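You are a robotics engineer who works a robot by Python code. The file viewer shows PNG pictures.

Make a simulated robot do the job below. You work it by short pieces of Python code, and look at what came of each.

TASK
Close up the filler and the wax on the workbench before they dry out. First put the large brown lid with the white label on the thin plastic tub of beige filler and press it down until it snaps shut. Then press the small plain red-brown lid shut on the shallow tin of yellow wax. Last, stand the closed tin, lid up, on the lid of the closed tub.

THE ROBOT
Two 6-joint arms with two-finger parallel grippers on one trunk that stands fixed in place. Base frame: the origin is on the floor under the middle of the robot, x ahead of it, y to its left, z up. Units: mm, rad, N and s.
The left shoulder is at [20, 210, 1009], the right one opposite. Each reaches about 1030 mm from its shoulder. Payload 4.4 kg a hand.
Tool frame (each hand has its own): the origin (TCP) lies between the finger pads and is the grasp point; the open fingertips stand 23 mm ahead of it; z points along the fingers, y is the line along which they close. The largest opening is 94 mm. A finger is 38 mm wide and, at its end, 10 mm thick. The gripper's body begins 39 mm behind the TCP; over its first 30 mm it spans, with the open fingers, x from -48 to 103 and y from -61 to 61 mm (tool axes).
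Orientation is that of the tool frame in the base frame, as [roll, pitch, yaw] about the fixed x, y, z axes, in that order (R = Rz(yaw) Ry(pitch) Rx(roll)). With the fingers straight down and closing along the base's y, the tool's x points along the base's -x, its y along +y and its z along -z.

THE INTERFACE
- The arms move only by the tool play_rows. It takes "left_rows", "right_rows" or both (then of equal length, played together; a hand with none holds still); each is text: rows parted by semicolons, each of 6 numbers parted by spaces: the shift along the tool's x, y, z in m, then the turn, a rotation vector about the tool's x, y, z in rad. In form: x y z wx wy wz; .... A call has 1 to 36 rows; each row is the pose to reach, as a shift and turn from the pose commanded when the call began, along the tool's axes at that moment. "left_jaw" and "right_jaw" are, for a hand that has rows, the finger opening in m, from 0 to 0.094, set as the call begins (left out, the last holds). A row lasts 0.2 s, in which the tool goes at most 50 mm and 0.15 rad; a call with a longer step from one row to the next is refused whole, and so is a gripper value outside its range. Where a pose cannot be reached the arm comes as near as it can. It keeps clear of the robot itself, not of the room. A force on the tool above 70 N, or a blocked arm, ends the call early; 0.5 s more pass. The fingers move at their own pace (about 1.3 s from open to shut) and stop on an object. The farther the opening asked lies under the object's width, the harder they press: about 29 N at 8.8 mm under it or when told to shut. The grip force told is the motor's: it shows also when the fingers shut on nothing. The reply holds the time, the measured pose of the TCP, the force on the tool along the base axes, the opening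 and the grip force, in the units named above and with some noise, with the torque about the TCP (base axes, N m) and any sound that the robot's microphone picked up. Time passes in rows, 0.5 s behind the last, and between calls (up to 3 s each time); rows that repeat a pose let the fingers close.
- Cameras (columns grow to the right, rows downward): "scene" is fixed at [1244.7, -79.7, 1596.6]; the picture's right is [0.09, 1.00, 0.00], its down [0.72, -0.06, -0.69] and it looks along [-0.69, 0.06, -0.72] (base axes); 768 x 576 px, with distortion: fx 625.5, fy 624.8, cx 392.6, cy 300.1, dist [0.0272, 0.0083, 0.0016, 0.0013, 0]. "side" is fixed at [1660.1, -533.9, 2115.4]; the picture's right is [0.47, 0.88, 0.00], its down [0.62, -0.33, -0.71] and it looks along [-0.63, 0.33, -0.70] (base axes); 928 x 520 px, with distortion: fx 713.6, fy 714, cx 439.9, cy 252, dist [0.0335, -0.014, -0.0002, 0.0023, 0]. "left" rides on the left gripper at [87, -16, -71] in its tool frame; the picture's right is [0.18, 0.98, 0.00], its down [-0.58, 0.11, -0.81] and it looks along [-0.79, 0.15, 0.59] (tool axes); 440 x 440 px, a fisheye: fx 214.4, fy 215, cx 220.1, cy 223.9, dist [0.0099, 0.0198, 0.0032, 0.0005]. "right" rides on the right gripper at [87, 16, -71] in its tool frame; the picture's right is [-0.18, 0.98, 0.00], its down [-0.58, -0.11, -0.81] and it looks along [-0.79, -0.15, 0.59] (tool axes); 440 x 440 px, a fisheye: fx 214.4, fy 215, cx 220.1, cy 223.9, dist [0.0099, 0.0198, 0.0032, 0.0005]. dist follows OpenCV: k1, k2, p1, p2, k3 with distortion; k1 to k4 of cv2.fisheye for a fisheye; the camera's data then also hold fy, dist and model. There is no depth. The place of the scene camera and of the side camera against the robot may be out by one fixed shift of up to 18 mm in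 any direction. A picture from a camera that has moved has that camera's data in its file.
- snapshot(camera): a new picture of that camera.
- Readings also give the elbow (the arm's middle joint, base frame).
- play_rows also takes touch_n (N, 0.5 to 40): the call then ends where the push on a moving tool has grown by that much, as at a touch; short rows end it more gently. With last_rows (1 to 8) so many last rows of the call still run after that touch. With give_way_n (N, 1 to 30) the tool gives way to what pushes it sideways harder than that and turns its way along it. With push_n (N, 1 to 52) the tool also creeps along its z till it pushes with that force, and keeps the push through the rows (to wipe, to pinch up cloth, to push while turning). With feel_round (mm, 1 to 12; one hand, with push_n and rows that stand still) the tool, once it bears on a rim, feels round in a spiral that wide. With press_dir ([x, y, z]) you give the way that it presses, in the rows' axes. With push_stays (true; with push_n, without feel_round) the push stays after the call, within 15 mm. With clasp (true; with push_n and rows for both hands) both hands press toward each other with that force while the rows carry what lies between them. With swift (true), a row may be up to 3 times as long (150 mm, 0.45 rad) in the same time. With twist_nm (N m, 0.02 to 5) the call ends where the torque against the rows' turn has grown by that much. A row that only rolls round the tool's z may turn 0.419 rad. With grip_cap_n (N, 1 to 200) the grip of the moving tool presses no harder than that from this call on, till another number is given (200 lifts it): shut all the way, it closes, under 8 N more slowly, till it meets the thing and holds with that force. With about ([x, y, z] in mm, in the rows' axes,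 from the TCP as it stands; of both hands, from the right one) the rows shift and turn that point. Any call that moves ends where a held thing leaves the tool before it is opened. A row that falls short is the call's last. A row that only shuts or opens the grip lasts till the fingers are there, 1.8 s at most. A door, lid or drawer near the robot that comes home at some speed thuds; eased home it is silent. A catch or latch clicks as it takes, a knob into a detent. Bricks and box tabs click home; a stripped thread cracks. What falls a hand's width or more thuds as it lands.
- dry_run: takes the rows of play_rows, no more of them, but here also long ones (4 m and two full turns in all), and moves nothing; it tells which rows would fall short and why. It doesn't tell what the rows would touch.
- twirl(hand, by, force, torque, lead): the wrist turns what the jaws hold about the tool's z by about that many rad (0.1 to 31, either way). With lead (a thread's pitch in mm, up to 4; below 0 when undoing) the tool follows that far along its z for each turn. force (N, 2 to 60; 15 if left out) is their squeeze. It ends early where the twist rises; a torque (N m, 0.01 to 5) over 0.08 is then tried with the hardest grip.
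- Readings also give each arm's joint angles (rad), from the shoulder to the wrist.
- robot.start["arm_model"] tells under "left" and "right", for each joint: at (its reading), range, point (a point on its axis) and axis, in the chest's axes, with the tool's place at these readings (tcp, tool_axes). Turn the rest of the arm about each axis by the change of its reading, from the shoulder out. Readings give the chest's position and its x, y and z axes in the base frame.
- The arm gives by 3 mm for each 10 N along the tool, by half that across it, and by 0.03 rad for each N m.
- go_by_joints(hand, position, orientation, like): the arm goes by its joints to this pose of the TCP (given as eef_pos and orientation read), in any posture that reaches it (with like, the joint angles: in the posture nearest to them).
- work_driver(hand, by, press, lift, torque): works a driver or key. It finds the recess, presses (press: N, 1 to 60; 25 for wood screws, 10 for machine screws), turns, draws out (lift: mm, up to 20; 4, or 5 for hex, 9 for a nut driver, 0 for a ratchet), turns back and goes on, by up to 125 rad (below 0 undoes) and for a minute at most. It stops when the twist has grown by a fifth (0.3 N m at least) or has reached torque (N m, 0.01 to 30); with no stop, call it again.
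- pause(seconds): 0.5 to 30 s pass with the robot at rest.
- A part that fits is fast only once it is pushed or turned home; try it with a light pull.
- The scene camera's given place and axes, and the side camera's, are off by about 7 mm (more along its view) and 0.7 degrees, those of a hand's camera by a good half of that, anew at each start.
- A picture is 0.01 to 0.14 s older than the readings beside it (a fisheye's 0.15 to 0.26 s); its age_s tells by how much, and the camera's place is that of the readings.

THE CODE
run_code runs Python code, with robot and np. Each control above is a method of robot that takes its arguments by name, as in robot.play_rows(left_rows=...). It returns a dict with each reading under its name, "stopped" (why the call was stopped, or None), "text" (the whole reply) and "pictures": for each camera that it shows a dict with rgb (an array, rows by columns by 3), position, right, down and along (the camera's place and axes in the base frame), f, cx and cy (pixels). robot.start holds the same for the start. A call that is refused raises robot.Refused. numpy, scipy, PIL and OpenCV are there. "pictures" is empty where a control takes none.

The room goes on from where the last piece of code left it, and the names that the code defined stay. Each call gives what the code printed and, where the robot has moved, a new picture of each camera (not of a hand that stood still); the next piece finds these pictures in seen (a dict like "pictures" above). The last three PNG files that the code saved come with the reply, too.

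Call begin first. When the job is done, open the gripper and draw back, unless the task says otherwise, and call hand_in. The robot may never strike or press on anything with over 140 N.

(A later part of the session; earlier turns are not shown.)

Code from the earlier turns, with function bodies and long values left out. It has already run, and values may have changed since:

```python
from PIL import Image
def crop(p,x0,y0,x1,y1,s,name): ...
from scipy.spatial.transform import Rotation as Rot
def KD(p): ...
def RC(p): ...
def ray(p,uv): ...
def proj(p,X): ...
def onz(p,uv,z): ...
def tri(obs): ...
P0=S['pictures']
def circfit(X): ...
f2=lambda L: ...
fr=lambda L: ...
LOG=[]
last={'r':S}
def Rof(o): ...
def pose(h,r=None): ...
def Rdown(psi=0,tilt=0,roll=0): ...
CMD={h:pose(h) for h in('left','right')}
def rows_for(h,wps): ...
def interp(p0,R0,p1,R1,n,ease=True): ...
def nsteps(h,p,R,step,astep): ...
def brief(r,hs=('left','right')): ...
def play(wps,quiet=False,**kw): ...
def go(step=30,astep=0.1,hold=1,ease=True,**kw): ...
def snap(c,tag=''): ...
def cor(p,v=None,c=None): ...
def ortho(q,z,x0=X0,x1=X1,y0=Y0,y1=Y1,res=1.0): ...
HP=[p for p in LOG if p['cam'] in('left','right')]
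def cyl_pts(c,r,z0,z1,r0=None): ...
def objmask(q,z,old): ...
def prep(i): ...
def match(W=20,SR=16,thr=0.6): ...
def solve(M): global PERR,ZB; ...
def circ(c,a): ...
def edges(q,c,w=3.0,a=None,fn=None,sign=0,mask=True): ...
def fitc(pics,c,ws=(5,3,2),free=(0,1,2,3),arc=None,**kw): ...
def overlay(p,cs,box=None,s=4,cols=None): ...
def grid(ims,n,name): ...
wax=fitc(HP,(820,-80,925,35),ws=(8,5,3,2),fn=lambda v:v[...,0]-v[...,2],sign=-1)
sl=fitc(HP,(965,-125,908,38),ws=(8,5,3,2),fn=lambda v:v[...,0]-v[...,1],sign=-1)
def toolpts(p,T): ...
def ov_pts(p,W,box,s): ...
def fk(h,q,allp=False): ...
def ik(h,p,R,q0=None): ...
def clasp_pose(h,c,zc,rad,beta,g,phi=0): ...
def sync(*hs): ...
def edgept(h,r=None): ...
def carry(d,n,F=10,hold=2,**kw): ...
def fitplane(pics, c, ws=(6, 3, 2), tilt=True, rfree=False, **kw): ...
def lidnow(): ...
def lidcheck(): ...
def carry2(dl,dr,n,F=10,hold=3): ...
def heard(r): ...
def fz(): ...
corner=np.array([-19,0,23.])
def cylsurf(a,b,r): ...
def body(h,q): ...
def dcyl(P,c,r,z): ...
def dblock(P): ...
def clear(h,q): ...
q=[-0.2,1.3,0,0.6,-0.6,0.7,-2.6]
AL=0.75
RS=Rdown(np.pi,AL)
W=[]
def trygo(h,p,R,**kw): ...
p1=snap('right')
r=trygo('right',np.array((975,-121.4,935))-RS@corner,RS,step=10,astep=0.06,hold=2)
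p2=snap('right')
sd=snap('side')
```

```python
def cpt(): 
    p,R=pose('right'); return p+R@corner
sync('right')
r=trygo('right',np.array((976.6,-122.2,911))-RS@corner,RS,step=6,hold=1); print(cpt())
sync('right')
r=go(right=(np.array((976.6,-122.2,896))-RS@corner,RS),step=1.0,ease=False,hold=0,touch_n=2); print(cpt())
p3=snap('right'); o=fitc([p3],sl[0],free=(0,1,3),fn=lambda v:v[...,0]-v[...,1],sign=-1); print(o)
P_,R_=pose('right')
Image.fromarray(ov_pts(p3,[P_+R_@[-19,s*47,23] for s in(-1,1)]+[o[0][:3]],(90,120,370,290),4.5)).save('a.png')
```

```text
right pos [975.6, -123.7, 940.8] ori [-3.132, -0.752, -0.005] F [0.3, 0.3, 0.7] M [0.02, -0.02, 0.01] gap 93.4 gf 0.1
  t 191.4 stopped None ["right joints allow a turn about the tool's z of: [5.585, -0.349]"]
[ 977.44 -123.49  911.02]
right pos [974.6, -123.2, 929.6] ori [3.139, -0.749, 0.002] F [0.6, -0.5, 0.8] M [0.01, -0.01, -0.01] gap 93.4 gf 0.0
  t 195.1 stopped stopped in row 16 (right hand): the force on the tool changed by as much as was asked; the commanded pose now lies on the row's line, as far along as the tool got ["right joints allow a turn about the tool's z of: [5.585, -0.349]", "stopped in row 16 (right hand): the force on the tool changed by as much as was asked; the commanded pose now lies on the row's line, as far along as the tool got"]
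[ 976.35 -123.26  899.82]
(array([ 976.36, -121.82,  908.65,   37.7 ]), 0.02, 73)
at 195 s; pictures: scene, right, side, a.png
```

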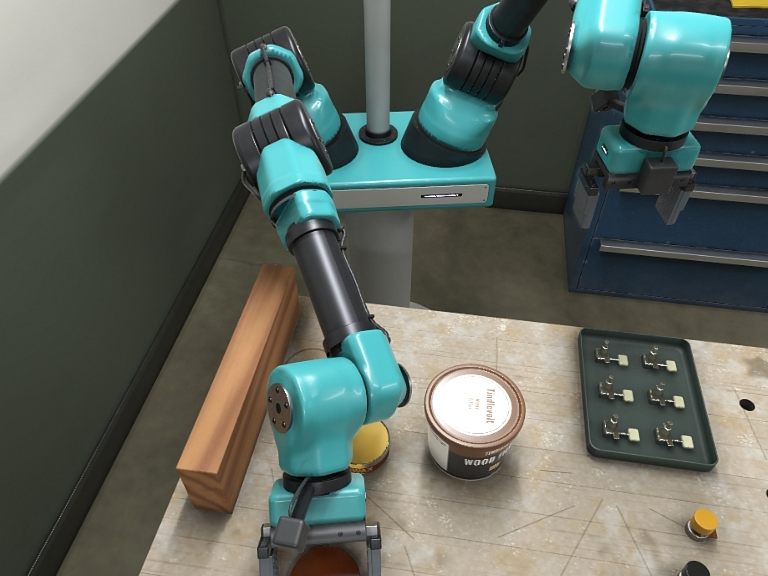

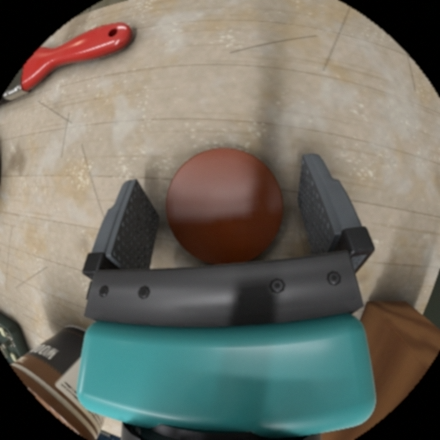

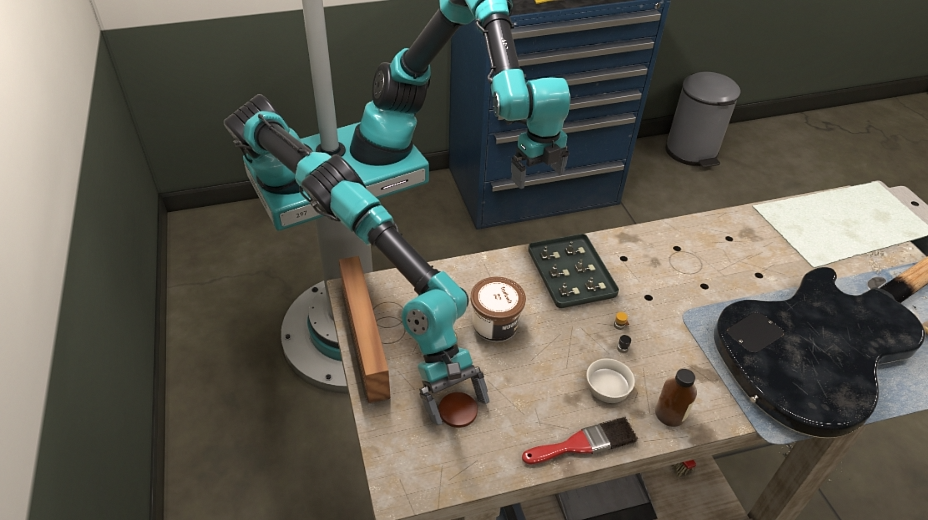

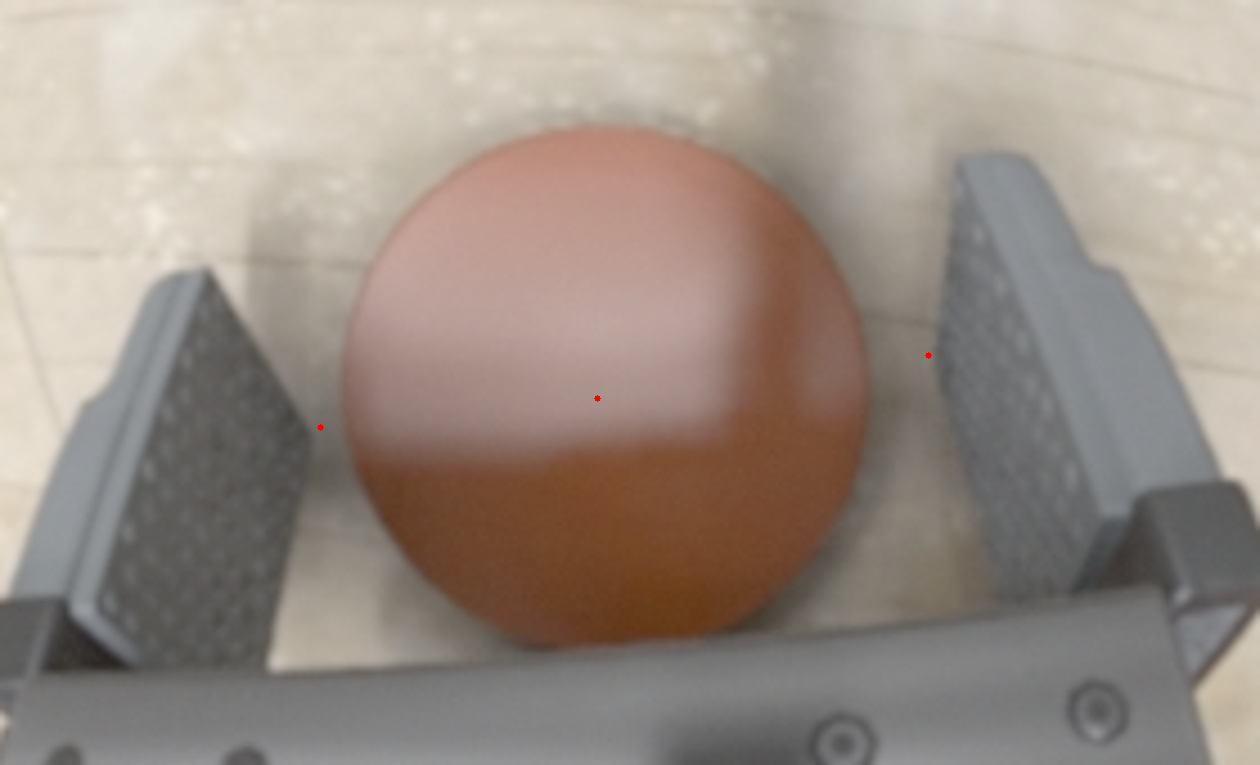

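```python
sync('right')
r=go(right=(CMD['right'][0]+[0,1.0,0.8],None),step=1,hold=2); print(cpt())
r=play({'right':[CMD['right']]*9},right_jaw=0.0,grip_cap_n=14); print(cpt())
p4=snap('right'); print(fitc([p4],o[0],free=(0,1,3),fn=lambda v:v[...,0]-v[...,1],sign=-1))
r=go(right=(CMD['right'][0]+[-4,0,16],None),step=3,hold=2); print(cpt())
p5=snap('right'); sd=snap('side')
c=cpt(); print(fitplane([p5,sd],(c[0],c[1],c[2]+8,37.7),fn=lambda v:v[...,0]-v[...,1],sign=-1))
grid([ov_pts(p,[[0,0,0]],(120,120,330,290),4) for p in(p4,p5)],2,'a.png')
```

```text
right pos [973.3, -121.7, 930.1] ori [3.139, -0.749, 0.002] F [-0.2, 0.2, 1.1] M [-0.02, -0.01, -0.02] gap 93.4 gf 0.0
  t 196.0 stopped None ["right joints allow a turn about the tool's z of: [5.585, -0.349]"]
[ 975.05 -121.76  900.32]
right pos [973.3, -121.6, 930.1] ori [3.139, -0.749, 0.002] F [-0.1, -0.6, 0.0] M [0.0, -0.01, 0.01] gap 77.3 gf 13.4
  t 198.8 stopped None ["right joints allow a turn about the tool's z of: [5.585, -0.349]"]
[ 975.05 -121.66  900.32]
(array([ 977.55, -121.09,  908.65,   37.96]), 0.16, 75)
right pos [971.1, -122.6, 945.0] ori [3.139, -0.749, 0.002] F [-0.2, 0.3, -1.5] M [-0.02, 0.0, 0.02] gap 77.3 gf 14.3
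  t 200.5 stopped None ["right joints allow a turn about the tool's z of: [5.585, -0.349]"]
[ 972.85 -122.66  915.22]
(array([ 970.79, -121.61,  915.77]), array([ 2.28, -0.48]), np.float64(39.73), 0.36)
at 201 s; pictures: scene, right, side, a.png
```

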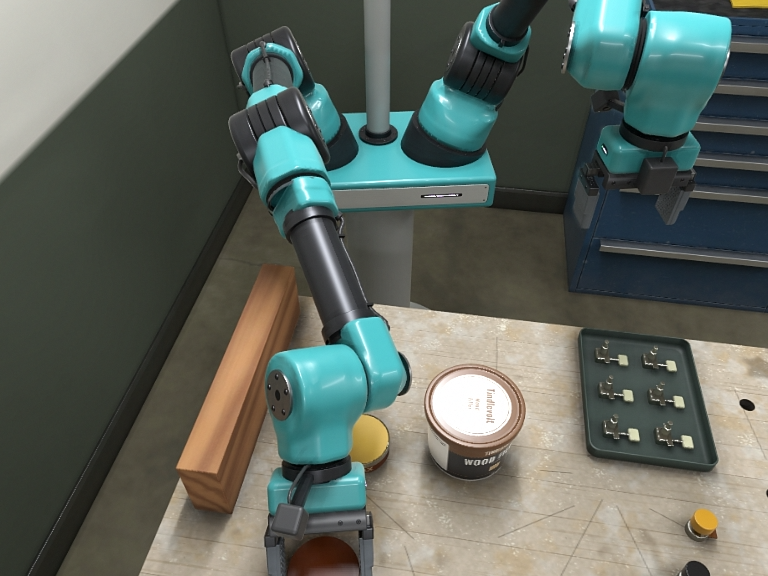

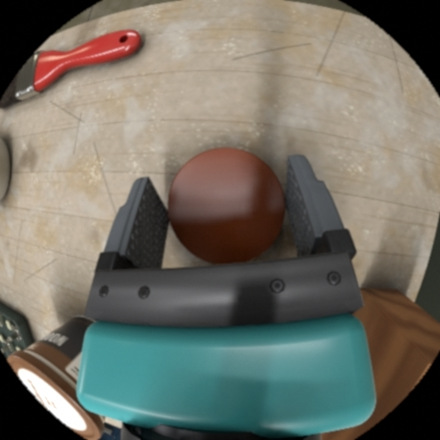

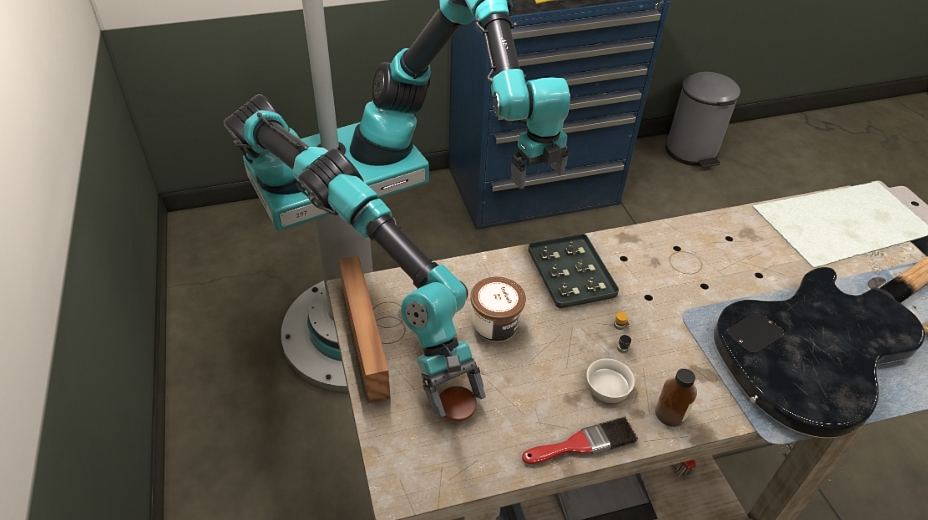

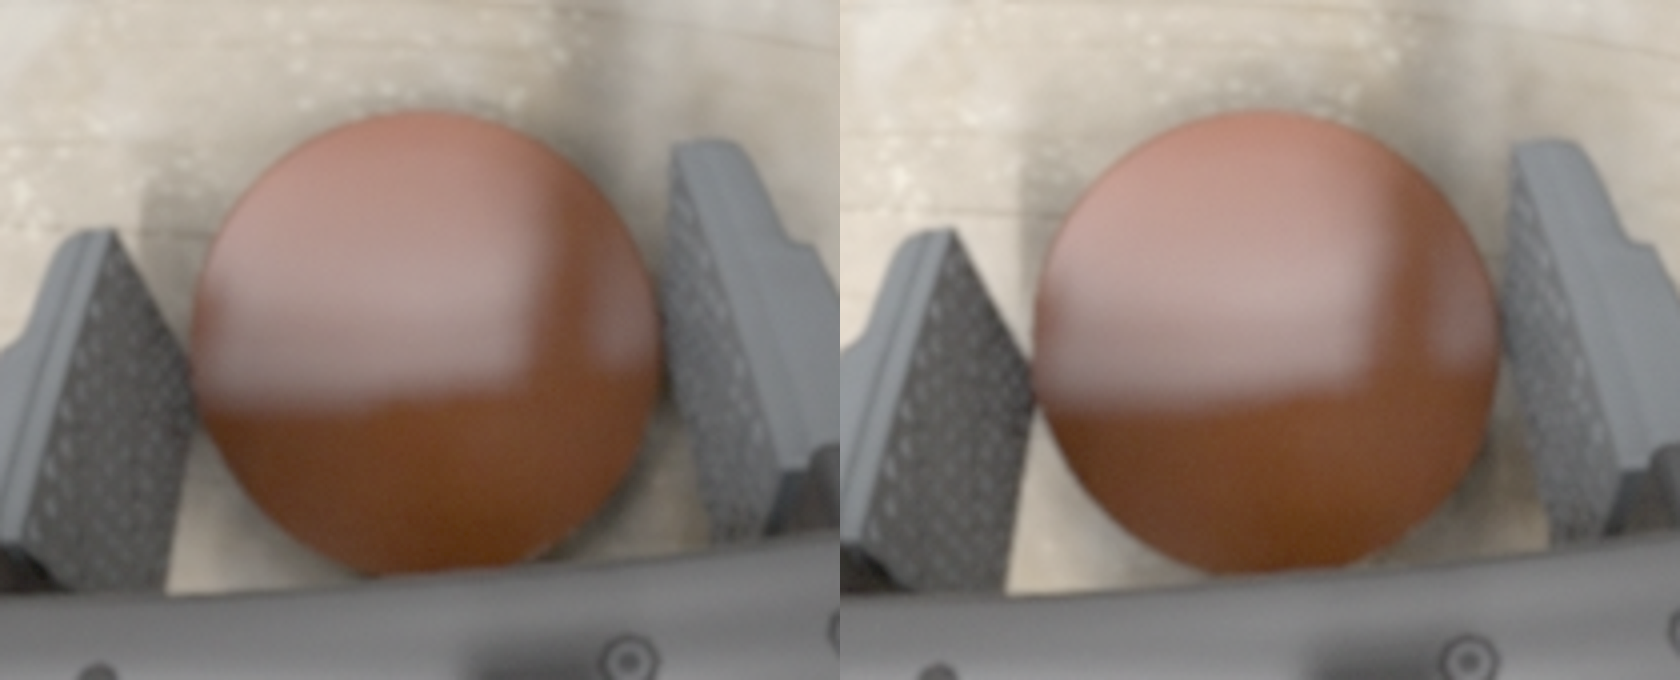

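```python
LT=p4['tcp'][1].T@(np.array([977.55,-121.09,908.65])-p4['tcp'][0]); print('lid in tool',LT)
q=last['r']['right_joint angles']
for c in((920,-112,950),(850,-95,965),(765,-77,975)):
    qq,e=ik('right',np.array(c)-RS@corner,RS,q); print(c,qq,e,clear('right',qq)); q=qq
sync('right')
trygo('right',np.array((930,-114,950))-RS@corner,RS,step=8,hold=0,quiet=True)
r=trygo('right',np.array((765,-77,975))-RS@corner,RS,step=10,hold=3); print(r['right_joint angles'])
p6=snap('right'); sc=snap('scene'); sd=snap('side')
fy=lambda v:v[...,0]-v[...,2]
far=lambda q,c:np.radians(np.linspace(-100,100,60))
print('right',fitc([p6],wax[0],free=(0,1),fn=fy,sign=-1,arc=far),fitc([p6],wax[0],free=(0,1,3),fn=fy,sign=-1,arc=far))
print('scene',fitc([sc],wax[0],free=(0,1),fn=fy,sign=-1),'side',fitc([sd],wax[0],free=(0,1),fn=fy,sign=-1))
print('start scene/side',fitc([P0['scene'],P0['side']],wax[0],fn=fy,sign=-1))
grid([overlay(pp,[wax[0]],s=600) for pp in(p6,sc,sd)],3,'a.png')
```

```text
lid in tool [-11.49  -0.55  18.6 ]
(920, -112, 950) [-0.2   1.05  0.    1.15 -1.11  0.44 -2.16] 0.0 {'tub': ('grip', 47), 'block': ('grip', 39), 'tin': ('grip', 51), 'bench': ('grip', 75)}
(850, -95, 965) [-0.21  0.89  0.    1.5  -1.52  0.4  -1.71] 0.0 {'tub': ('grip', 34), 'block': ('grip', 44), 'tin': ('grip', 66), 'bench': ('grip', 90)}
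(765, -77, 975) [-0.23  0.74  0.    1.8  -1.85  0.43 -1.33] 0.0 {'tub': ('grip', 67), 'block': ('grip', 44), 'tin': ('grip', 109), 'bench': ('grip', 100)}
right pos [763.3, -74.8, 1006.5] ori [3.14, -0.749, 0.002] F [-0.5, -1.3, -0.4] M [0.01, -0.03, -0.02] gap 77.3 gf 13.8
  t 206.6 stopped None ["right joints allow a turn about the tool's z of: [4.363, -1.571]"]
[-0.237, 0.74, 0.0, 1.803, -1.841, 0.433, -1.337]
right (array([815.46, -76.29, 921.83,  34.45]), 0.0, 60) (array([815.45, -76.29, 921.83,  34.46]), 0.0, 60)
scene (array([816.7 , -76.73, 921.83,  34.45]), 0.01, 90) side (array([816.59, -76.73, 921.83,  34.45]), 0.03, 90)
start scene/side (array([816.62, -76.72, 921.94,  34.75]), 0.03, 180)
at 207 s; pictures: scene, right, side, a.png
```

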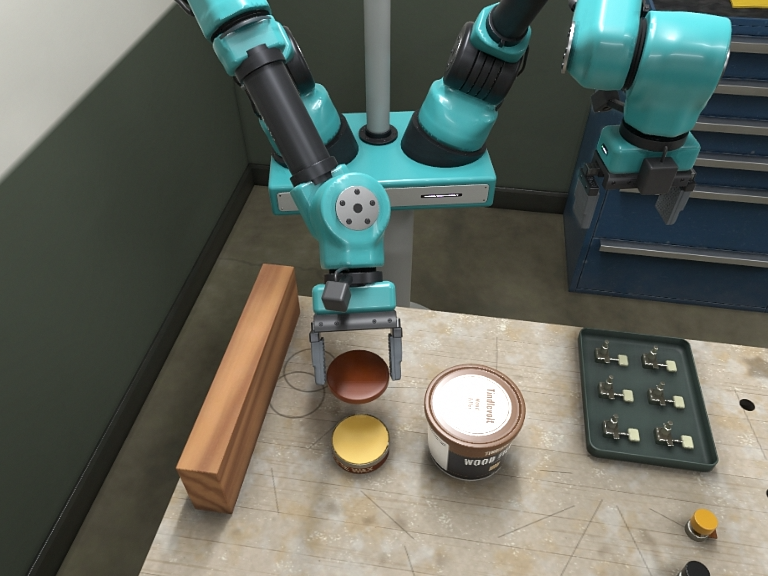

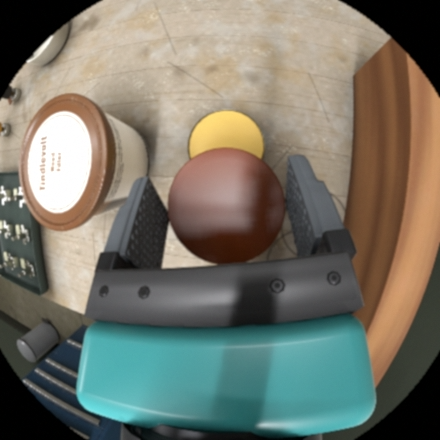

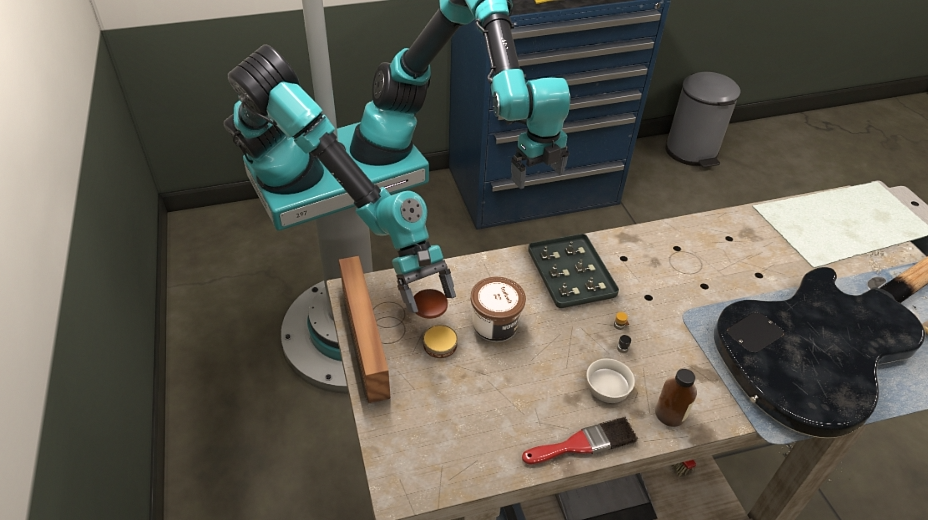

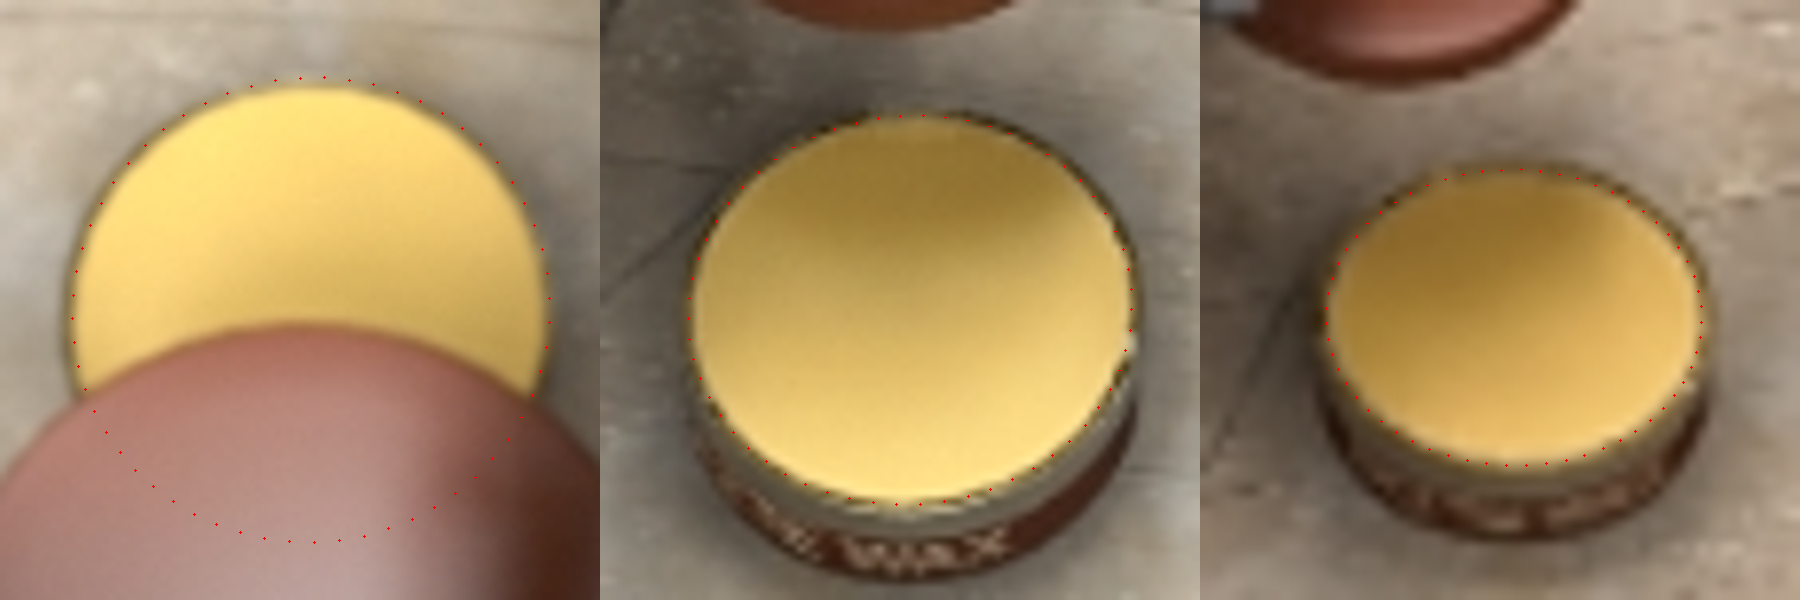

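```python
def lidpos():
    p,R=pose('right'); return p+R@LT
TIN=np.array([816.6,-76.7])
sync('right')
r=trygo('right',np.array((816,-76.7,950))-RS@LT,RS,step=8,hold=0,quiet=True); print(lidpos())
sync('right')
r=trygo('right',np.array((816.3,-76.7,936))-RS@LT,RS,step=3,hold=2); print(lidpos())
def smallcheck():
    sc=snap('scene'); sd=snap('side'); pr=snap('right'); L=lidpos()
    fr=lambda v:(v[...,0]-v[...,1])/(v.sum(-1)+30)*600
    for pp in(sc,sd):
        q=cor(pp); a0=np.arctan2(*(q['position'][:2]-L[:2])[::-1])
        top=fitc([pp],(*L,38),free=(0,1,3),fn=fr,sign=-1,arc=lambda q,c:a0+np.pi+np.linspace(-1.2,1.2,50),ws=(3,2))
        print(pp['cam'],'top far arc',top)
    print('right',fitc([pr],(*L,37.9),free=(0,1,3),fn=lambda v:v[...,0]-v[...,1],sign=-1),L)
    cs=[(*TIN,922,36),(*TIN,L[2],38),(*TIN,L[2]-8.5,38)]
    grid([overlay(sc,cs,s=800),overlay(sd,cs,s=800)],2,'a.png')
    return sc,sd,pr
sc,sd,pr=smallcheck()
```

```text
[815.65 -79.07 951.05]
right pos [811.7, -76.9, 957.8] ori [3.14, -0.749, 0.002] F [-0.8, 0.4, 0.6] M [0.01, 0.02, 0.01] gap 77.3 gf 13.5
  t 210.3 stopped None ["right joints allow a turn about the tool's z of: [4.363, -1.571]"]
[815.95 -76.37 936.35]
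scene top far arc (array([815.03, -77.15, 936.35,  37.43]), 0.05, 50)
side top far arc (array([815.71, -77.37, 936.35,  37.38]), 0.07, 50)
right (array([813.38, -76.55, 936.35,  38.15]), 0.15, 61) [815.95 -76.37 936.35]
at 210 s; pictures: scene, right, side, a.png
```

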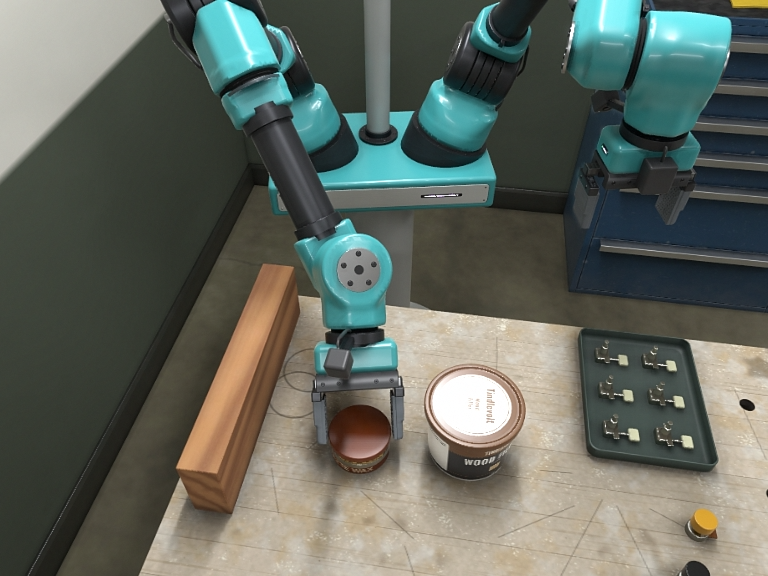

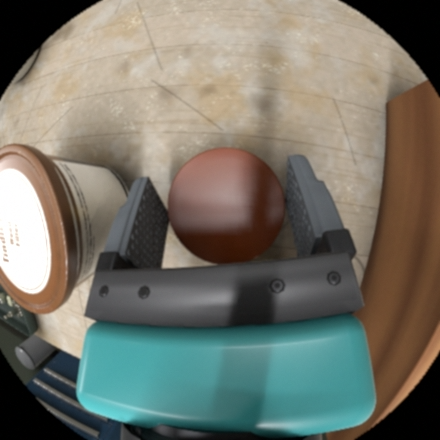

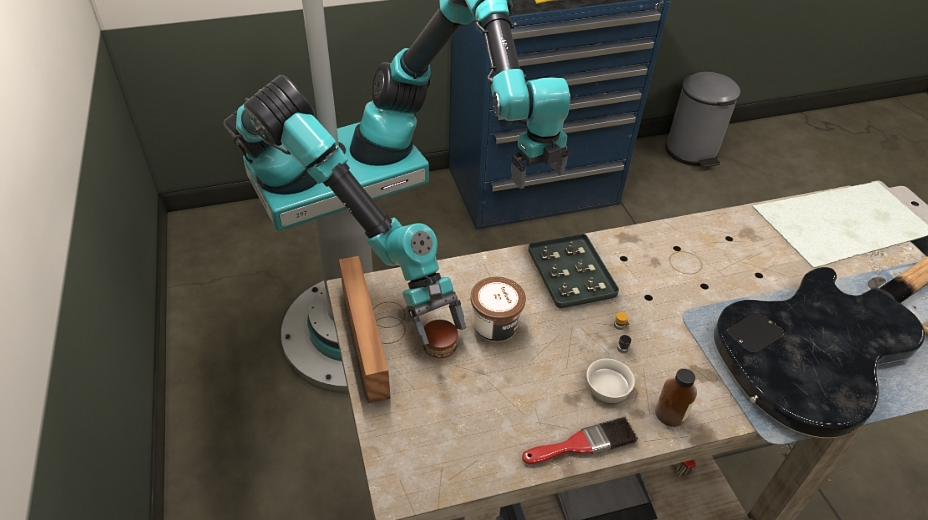

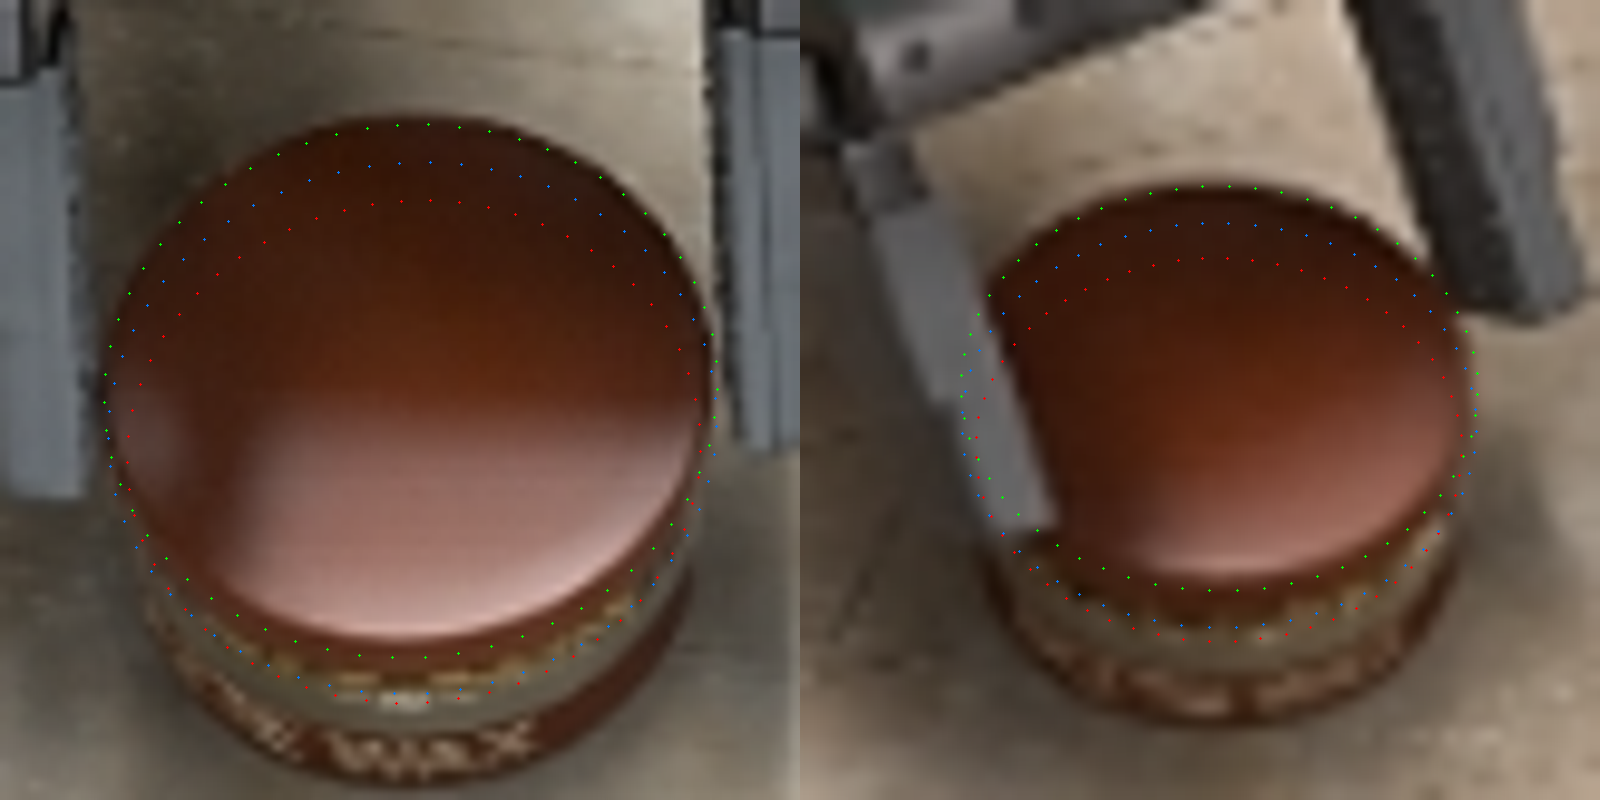

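```python
for p in [x for x in LOG if x['cam']=='right'][-14:]:
    t,R=p['tcp']; print(t,R.T@(p['position']-t),Rot.from_matrix((RC(p)@R)@(RC(HP[0])@HP[0]['tcp'][1]).T).as_rotvec()*1000)
# silhouette fit of the lid in the fixed cameras
def silfit(pp,L,h=8.5,r=37.7):
    q=cor(pp); a0=np.arctan2(*(q['position'][:2]-L[:2])[::-1]); fr=lambda v:(v[...,0]-v[...,1])/(v.sum(-1)+30)*600
    top=fitc([pp],(*L,r),free=(0,1),fn=lambda v:v[...,1],sign=1,arc=lambda q,c:a0+np.pi+np.linspace(-1.0,1.3,50),ws=(3,2))
    bot=fitc([pp],(L[0],L[1],L[2]-h,r),free=(0,1),fn=fr,sign=-1,arc=lambda q,c:a0+np.linspace(-1.0,1.0,50),ws=(3,2))
    return top[0][:2],bot[0][:2]
print('now',silfit(sc,lidpos()),silfit(sd,lidpos()))
print('on bench (true 976.5,-121.6)',silfit(P0['side'],np.array([976.5,-121.6,908.65])))
```

```text
[685.7 -46.9 929.1] [ 87.78  15.67 -71.77] [ 0.9   0.69 -0.21]
[686.7 -44.5 945.6] [ 86.91  16.14 -70.51] [-0.46  1.87 -0.  ]
[ 686.5  -44.6 1037.6] [ 87.14  15.7  -70.82] [0.01 3.21 0.1 ]
[ 825.1   -1.7 1038.2] [ 89.23  16.05 -71.02] [4.43 1.37 0.49]
[ 826.3   -2.4 1024.9] [ 87.84  16.67 -69.96] [3.96 1.08 0.83]
[ 825.9   -2.4 1012.5] [ 87.9   16.02 -70.09] [ 1.16  0.17 -0.86]
[ 824.5   -1.7 1012.7] [ 87.    16.52 -69.76] [ 3.37 -0.61  0.38]
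[ 897.4 -107.4 1029.2] [ 87.58  15.72 -72.12] [ 1.47  0.21 -2.07]
[ 973.9 -121.7  964.3] [ 87.04  18.08 -70.33] [1.34 2.1  1.25]
[ 974.6 -123.2  929.6] [ 86.22  16.11 -72.04] [-2.25  1.29 -0.01]
[ 973.3 -121.6  930.1] [ 88.34  16.02 -70.21] [-0.97  2.41 -0.63]
[ 971.1 -122.6  945. ] [ 85.41  15.71 -72.93] [-0.15  1.65  0.28]
[ 763.3  -74.8 1006.5] [ 85.61  16.74 -71.54] [-1.8   1.27 -1.16]
[811.7 -76.9 957.8] [ 86.99  16.04 -72.44] [-0.73  0.38 -1.11]
now (array([814.64, -76.98]), array([814.55, -76.69])) (array([814.77, -76.79]), array([814.93, -77.62]))
on bench (true 976.5,-121.6) (array([ 976.68, -122.28]), array([ 977.24, -121.73]))
at 210 s; pictures: none, as the robot has not moved
```

```python
r=go(right=(CMD['right'][0]+[2.0,0.1,-3.5],None),step=1.5,hold=2); print(lidpos())
sc,sd,pr=smallcheck(); print('now',silfit(sc,lidpos()),silfit(sd,lidpos()))
```

```text
right pos [813.2, -76.3, 953.6] ori [3.14, -0.749, 0.002] F [0.4, 0.7, 0.0] M [0.03, 0.03, -0.01] gap 77.3 gf 13.5
  t 211.4 stopped None ["right joints allow a turn about the tool's z of: [4.363, -1.571]"]
[817.45 -75.77 932.15]
scene top far arc (array([816.7 , -76.18, 932.15,  37.36]), 0.03, 50)
side top far arc (array([817.15, -76.65, 932.15,  37.24]), 0.05, 50)
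right (array([815.61, -74.62, 932.15,  37.77]), 0.15, 63) [817.45 -75.77 932.15]
now (array([816.39, -75.94]), array([815.82, -76.18])) (array([816.25, -76.17]), array([815.53, -75.43]))
at 211 s; pictures: scene, right, side, a.png
```

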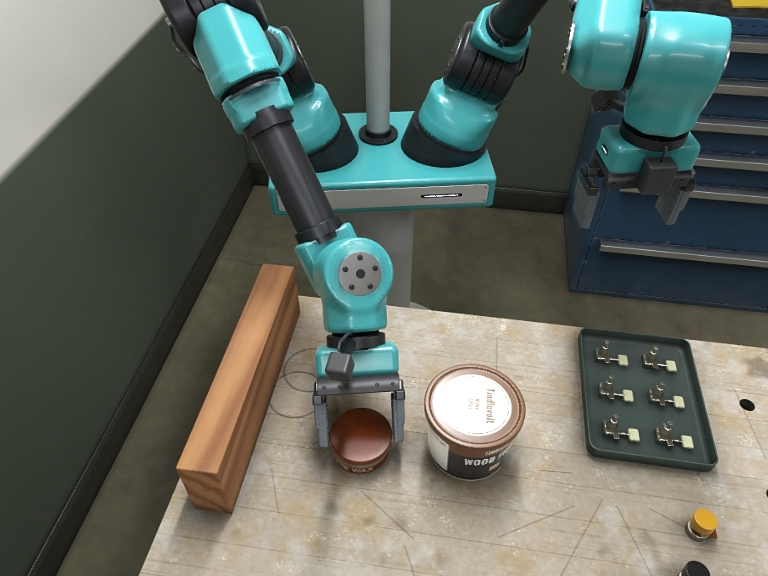

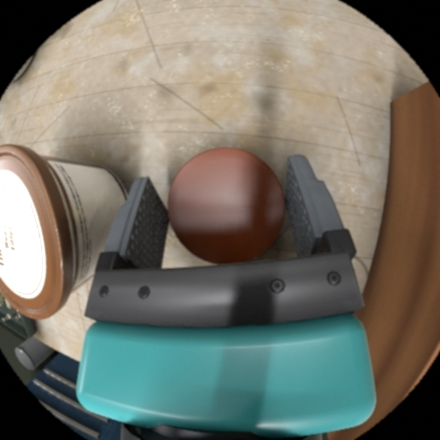

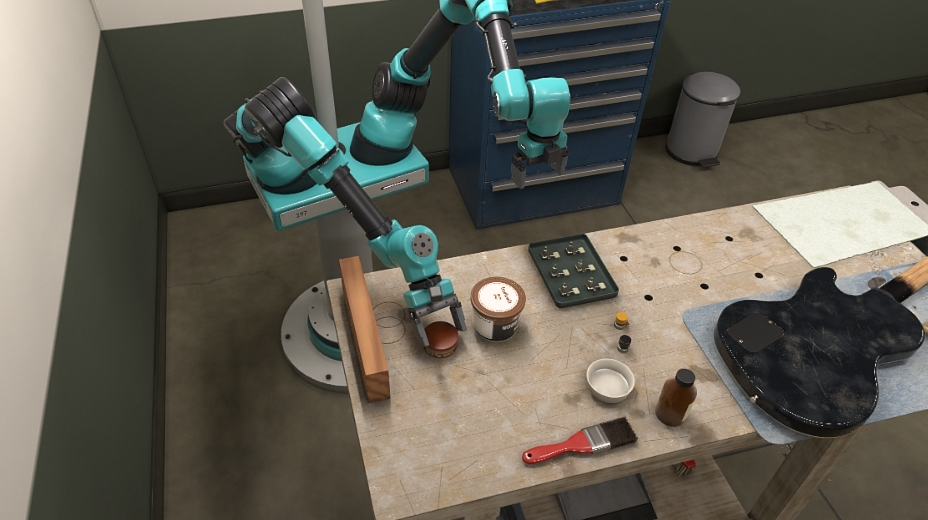

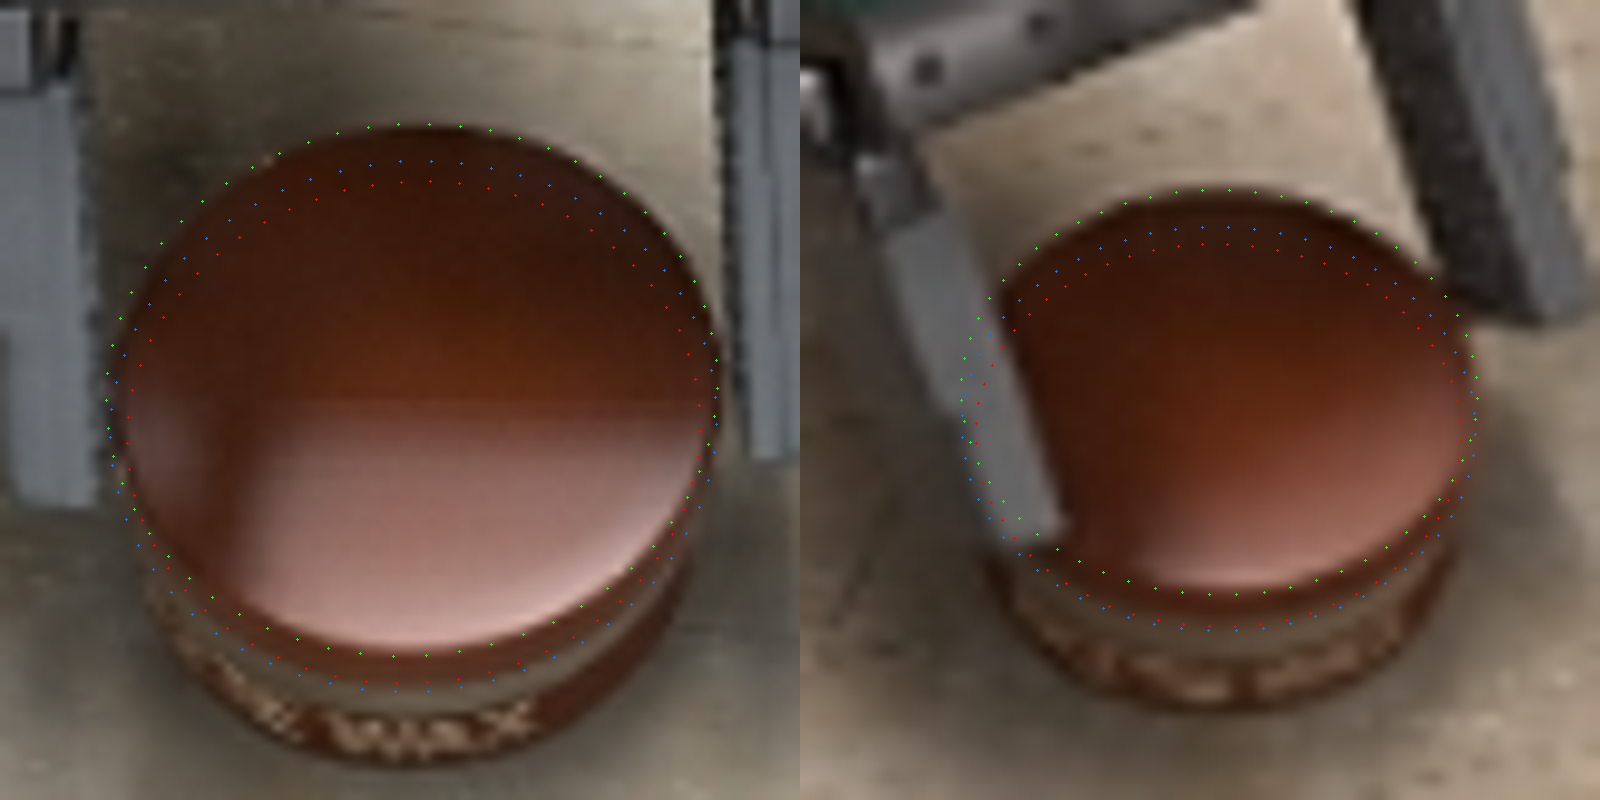

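```python
r=go(right=(CMD['right'][0]+[0.2,-0.5,-12],None),step=0.6,ease=False,hold=0,touch_n=4); print(lidpos())
r=robot.pause(seconds=0.6); last['r']=r; brief(r,['right'])
sc,sd,pr=smallcheck(); print('now',silfit(sc,lidpos()),silfit(sd,lidpos()))
```

```text
right pos [813.0, -76.6, 945.6] ori [3.14, -0.753, 0.001] F [0.2, 0.0, 1.0] M [0.0, -0.03, 0.02] gap 77.4 gf 13.4
  t 215.4 stopped stopped in row 17 (right hand): the force on the tool changed by as much as was asked; the commanded pose now lies on the row's line, as far along as the tool got ["right joints allow a turn about the tool's z of: [4.189, -1.571]", "stopped in row 17 (right hand): the force on the tool changed by as much as was asked; the commanded pose now lies on the row's line, as far along as the tool got"]
[817.34 -76.08 924.17]
right pos [813.0, -76.6, 945.6] ori [3.14, -0.753, 0.001] F [-1.1, 0.9, 0.5] M [0.01, -0.02, -0.02] gap 77.4 gf 13.7
  t 216.0 stopped None []
scene top far arc (array([816.34, -77.1 , 924.17,  37.44]), 0.05, 50)
side top far arc (array([816.71, -77.08, 924.17,  37.02]), 0.03, 50)
right (array([814.6 , -75.44, 924.17,  37.73]), 0.16, 73) [817.34 -76.08 924.17]
now (array([816.03, -76.88]), array([817.28, -74.82])) (array([816.28, -76.84]), array([816.64, -76.2 ]))
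at 216 s; pictures: scene, right, side, a.png
```

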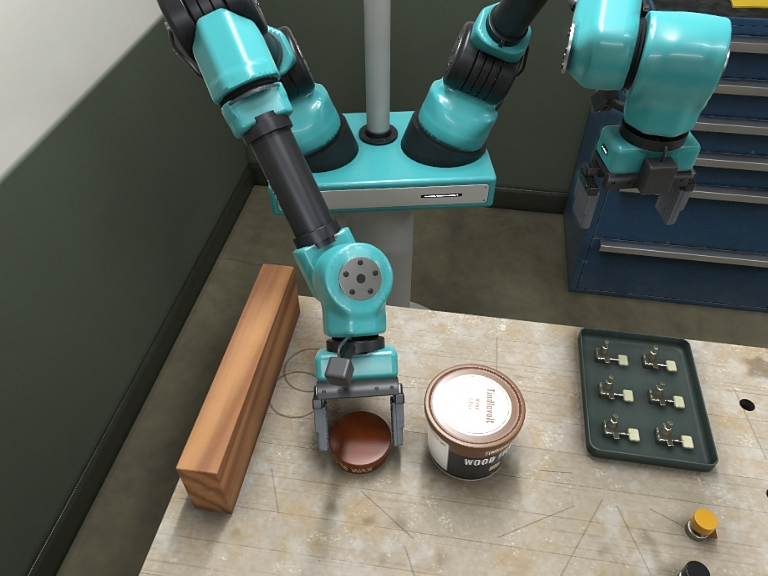

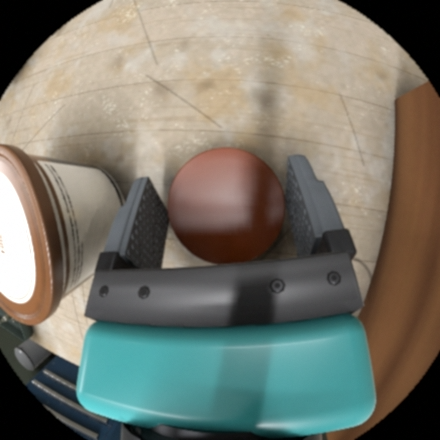

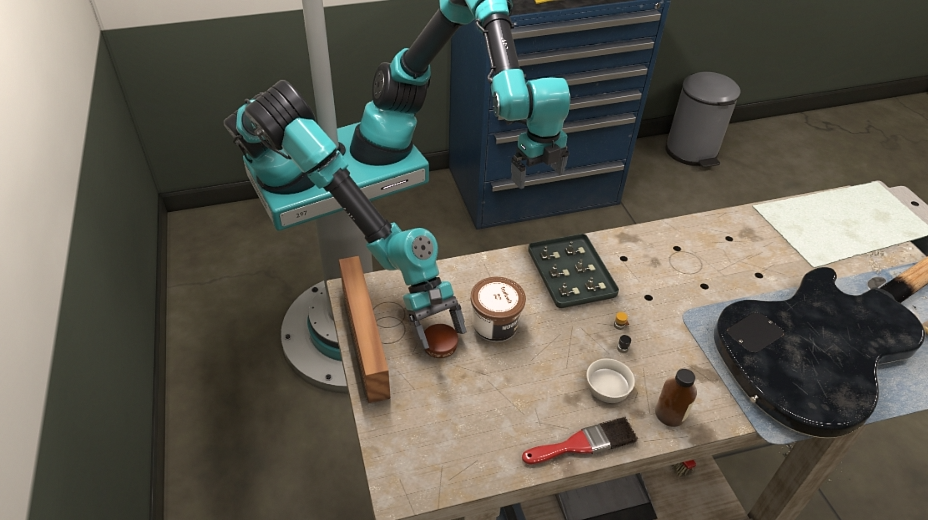

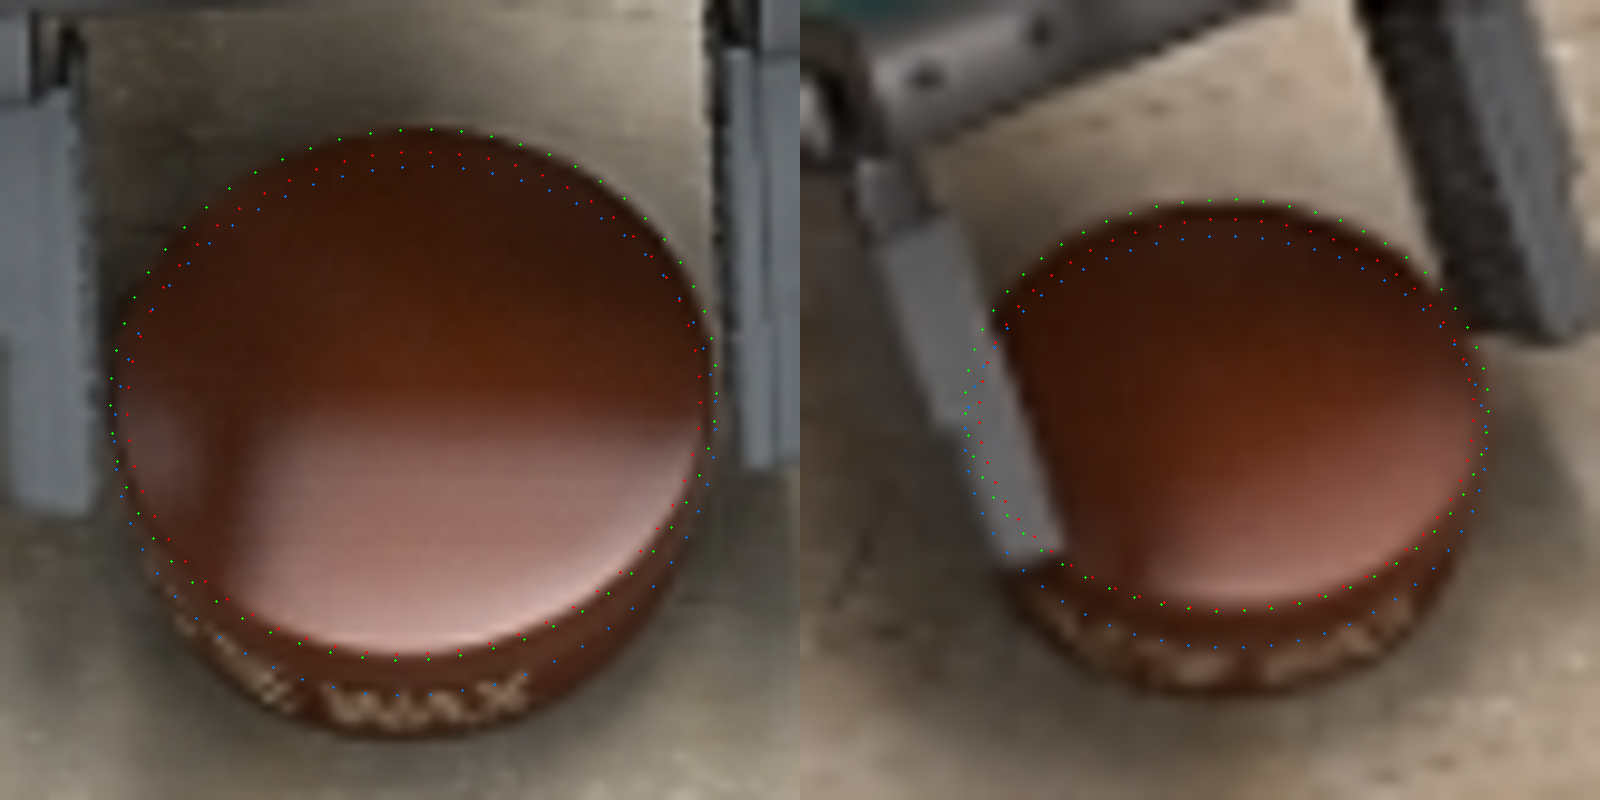

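```python
r=play({'right':[CMD['right']]*5},right_jaw=0.090,grip_cap_n=200)
r=go(right=(CMD['right'][0]+[0,0,45],None),step=8,hold=0,quiet=True); print(heard(r))
RV=Rdown(np.pi,0)
q=last['r']['right_joint angles']
for p_,R_ in interp(*CMD['right'],np.array([816.6,-76.7,1000]),RV,5):
    q,e=ik('right',p_,R_,q); print(q,e,clear('right',q))
r=trygo('right',(816.6,-76.7,1000),RV,astep=0.04,hold=3,right_jaw=0.0)
sync('right')
r=trygo('right',(816.6,-76.7,957),RV,step=8,hold=2)
sc=snap('scene');sd=snap('side'); print(silfit(sc,np.array([*TIN,924.])),silfit(sd,np.array([*TIN,924.])))
```

```text
right pos [814.8, -76.2, 945.2] ori [3.14, -0.753, 0.001] F [0.2, 0.5, -0.1] M [0.0, 0.0, 0.0] gap 90.3 gf 0.0
  t 217.3 stopped None ["right joints allow a turn about the tool's z of: [4.189, -1.571]", 'heard: snap']
[]
[-0.27  0.86  0.    1.56 -1.29  0.46 -1.87] 0.0 {'tub': ('grip', 33), 'block': ('grip', 55), 'tin': ('grip', 75), 'bench': ('grip', 94)}
[-0.31  0.9   0.    1.38 -0.8   0.64 -2.32] 0.0 {'tub': ('grip', 36), 'block': ('grip', 57), 'tin': ('grip', 86), 'bench': ('grip', 106)}
[-0.31  0.97  0.    1.15 -0.53  0.92 -2.57] 0.0 {'tub': ('grip', 41), 'block': ('grip', 62), 'tin': ('grip', 98), 'bench': ('grip', 120)}
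[-0.31  1.06  0.    0.92 -0.4   1.19 -2.7 ] 0.0 {'tub': ('grip', 45), 'block': ('grip', 69), 'tin': ('grip', 109), 'bench': ('grip', 132)}
[-0.31  1.14  0.    0.73 -0.34  1.39 -2.75] 0.0 {'tub': ('grip', 47), 'block': ('grip', 74), 'tin': ('grip', 115), 'bench': ('grip', 138)}
right pos [818.2, -76.2, 1001.0] ori [-3.137, 0.001, -0.002] F [-0.4, -0.2, 0.5] M [0.02, -0.01, -0.02] gap 0.0 gf 16.3
  t 223.4 stopped None ["right joints allow a turn about the tool's z of: [5.76, -0.175]"]
right pos [815.6, -75.9, 956.0] ori [-3.138, 0.003, -0.002] F [0.6, -0.2, -0.2] M [-0.03, -0.02, -0.02] gap 0.0 gf 16.8
  t 225.1 stopped None ["right joints allow a turn about the tool's z of: [5.585, -0.175]"]
(array([815.83, -76.71]), array([817.05, -74.24])) (array([808.83, -72.99]), array([816.99, -76.55]))
at 225 s; pictures: scene, right, side
```

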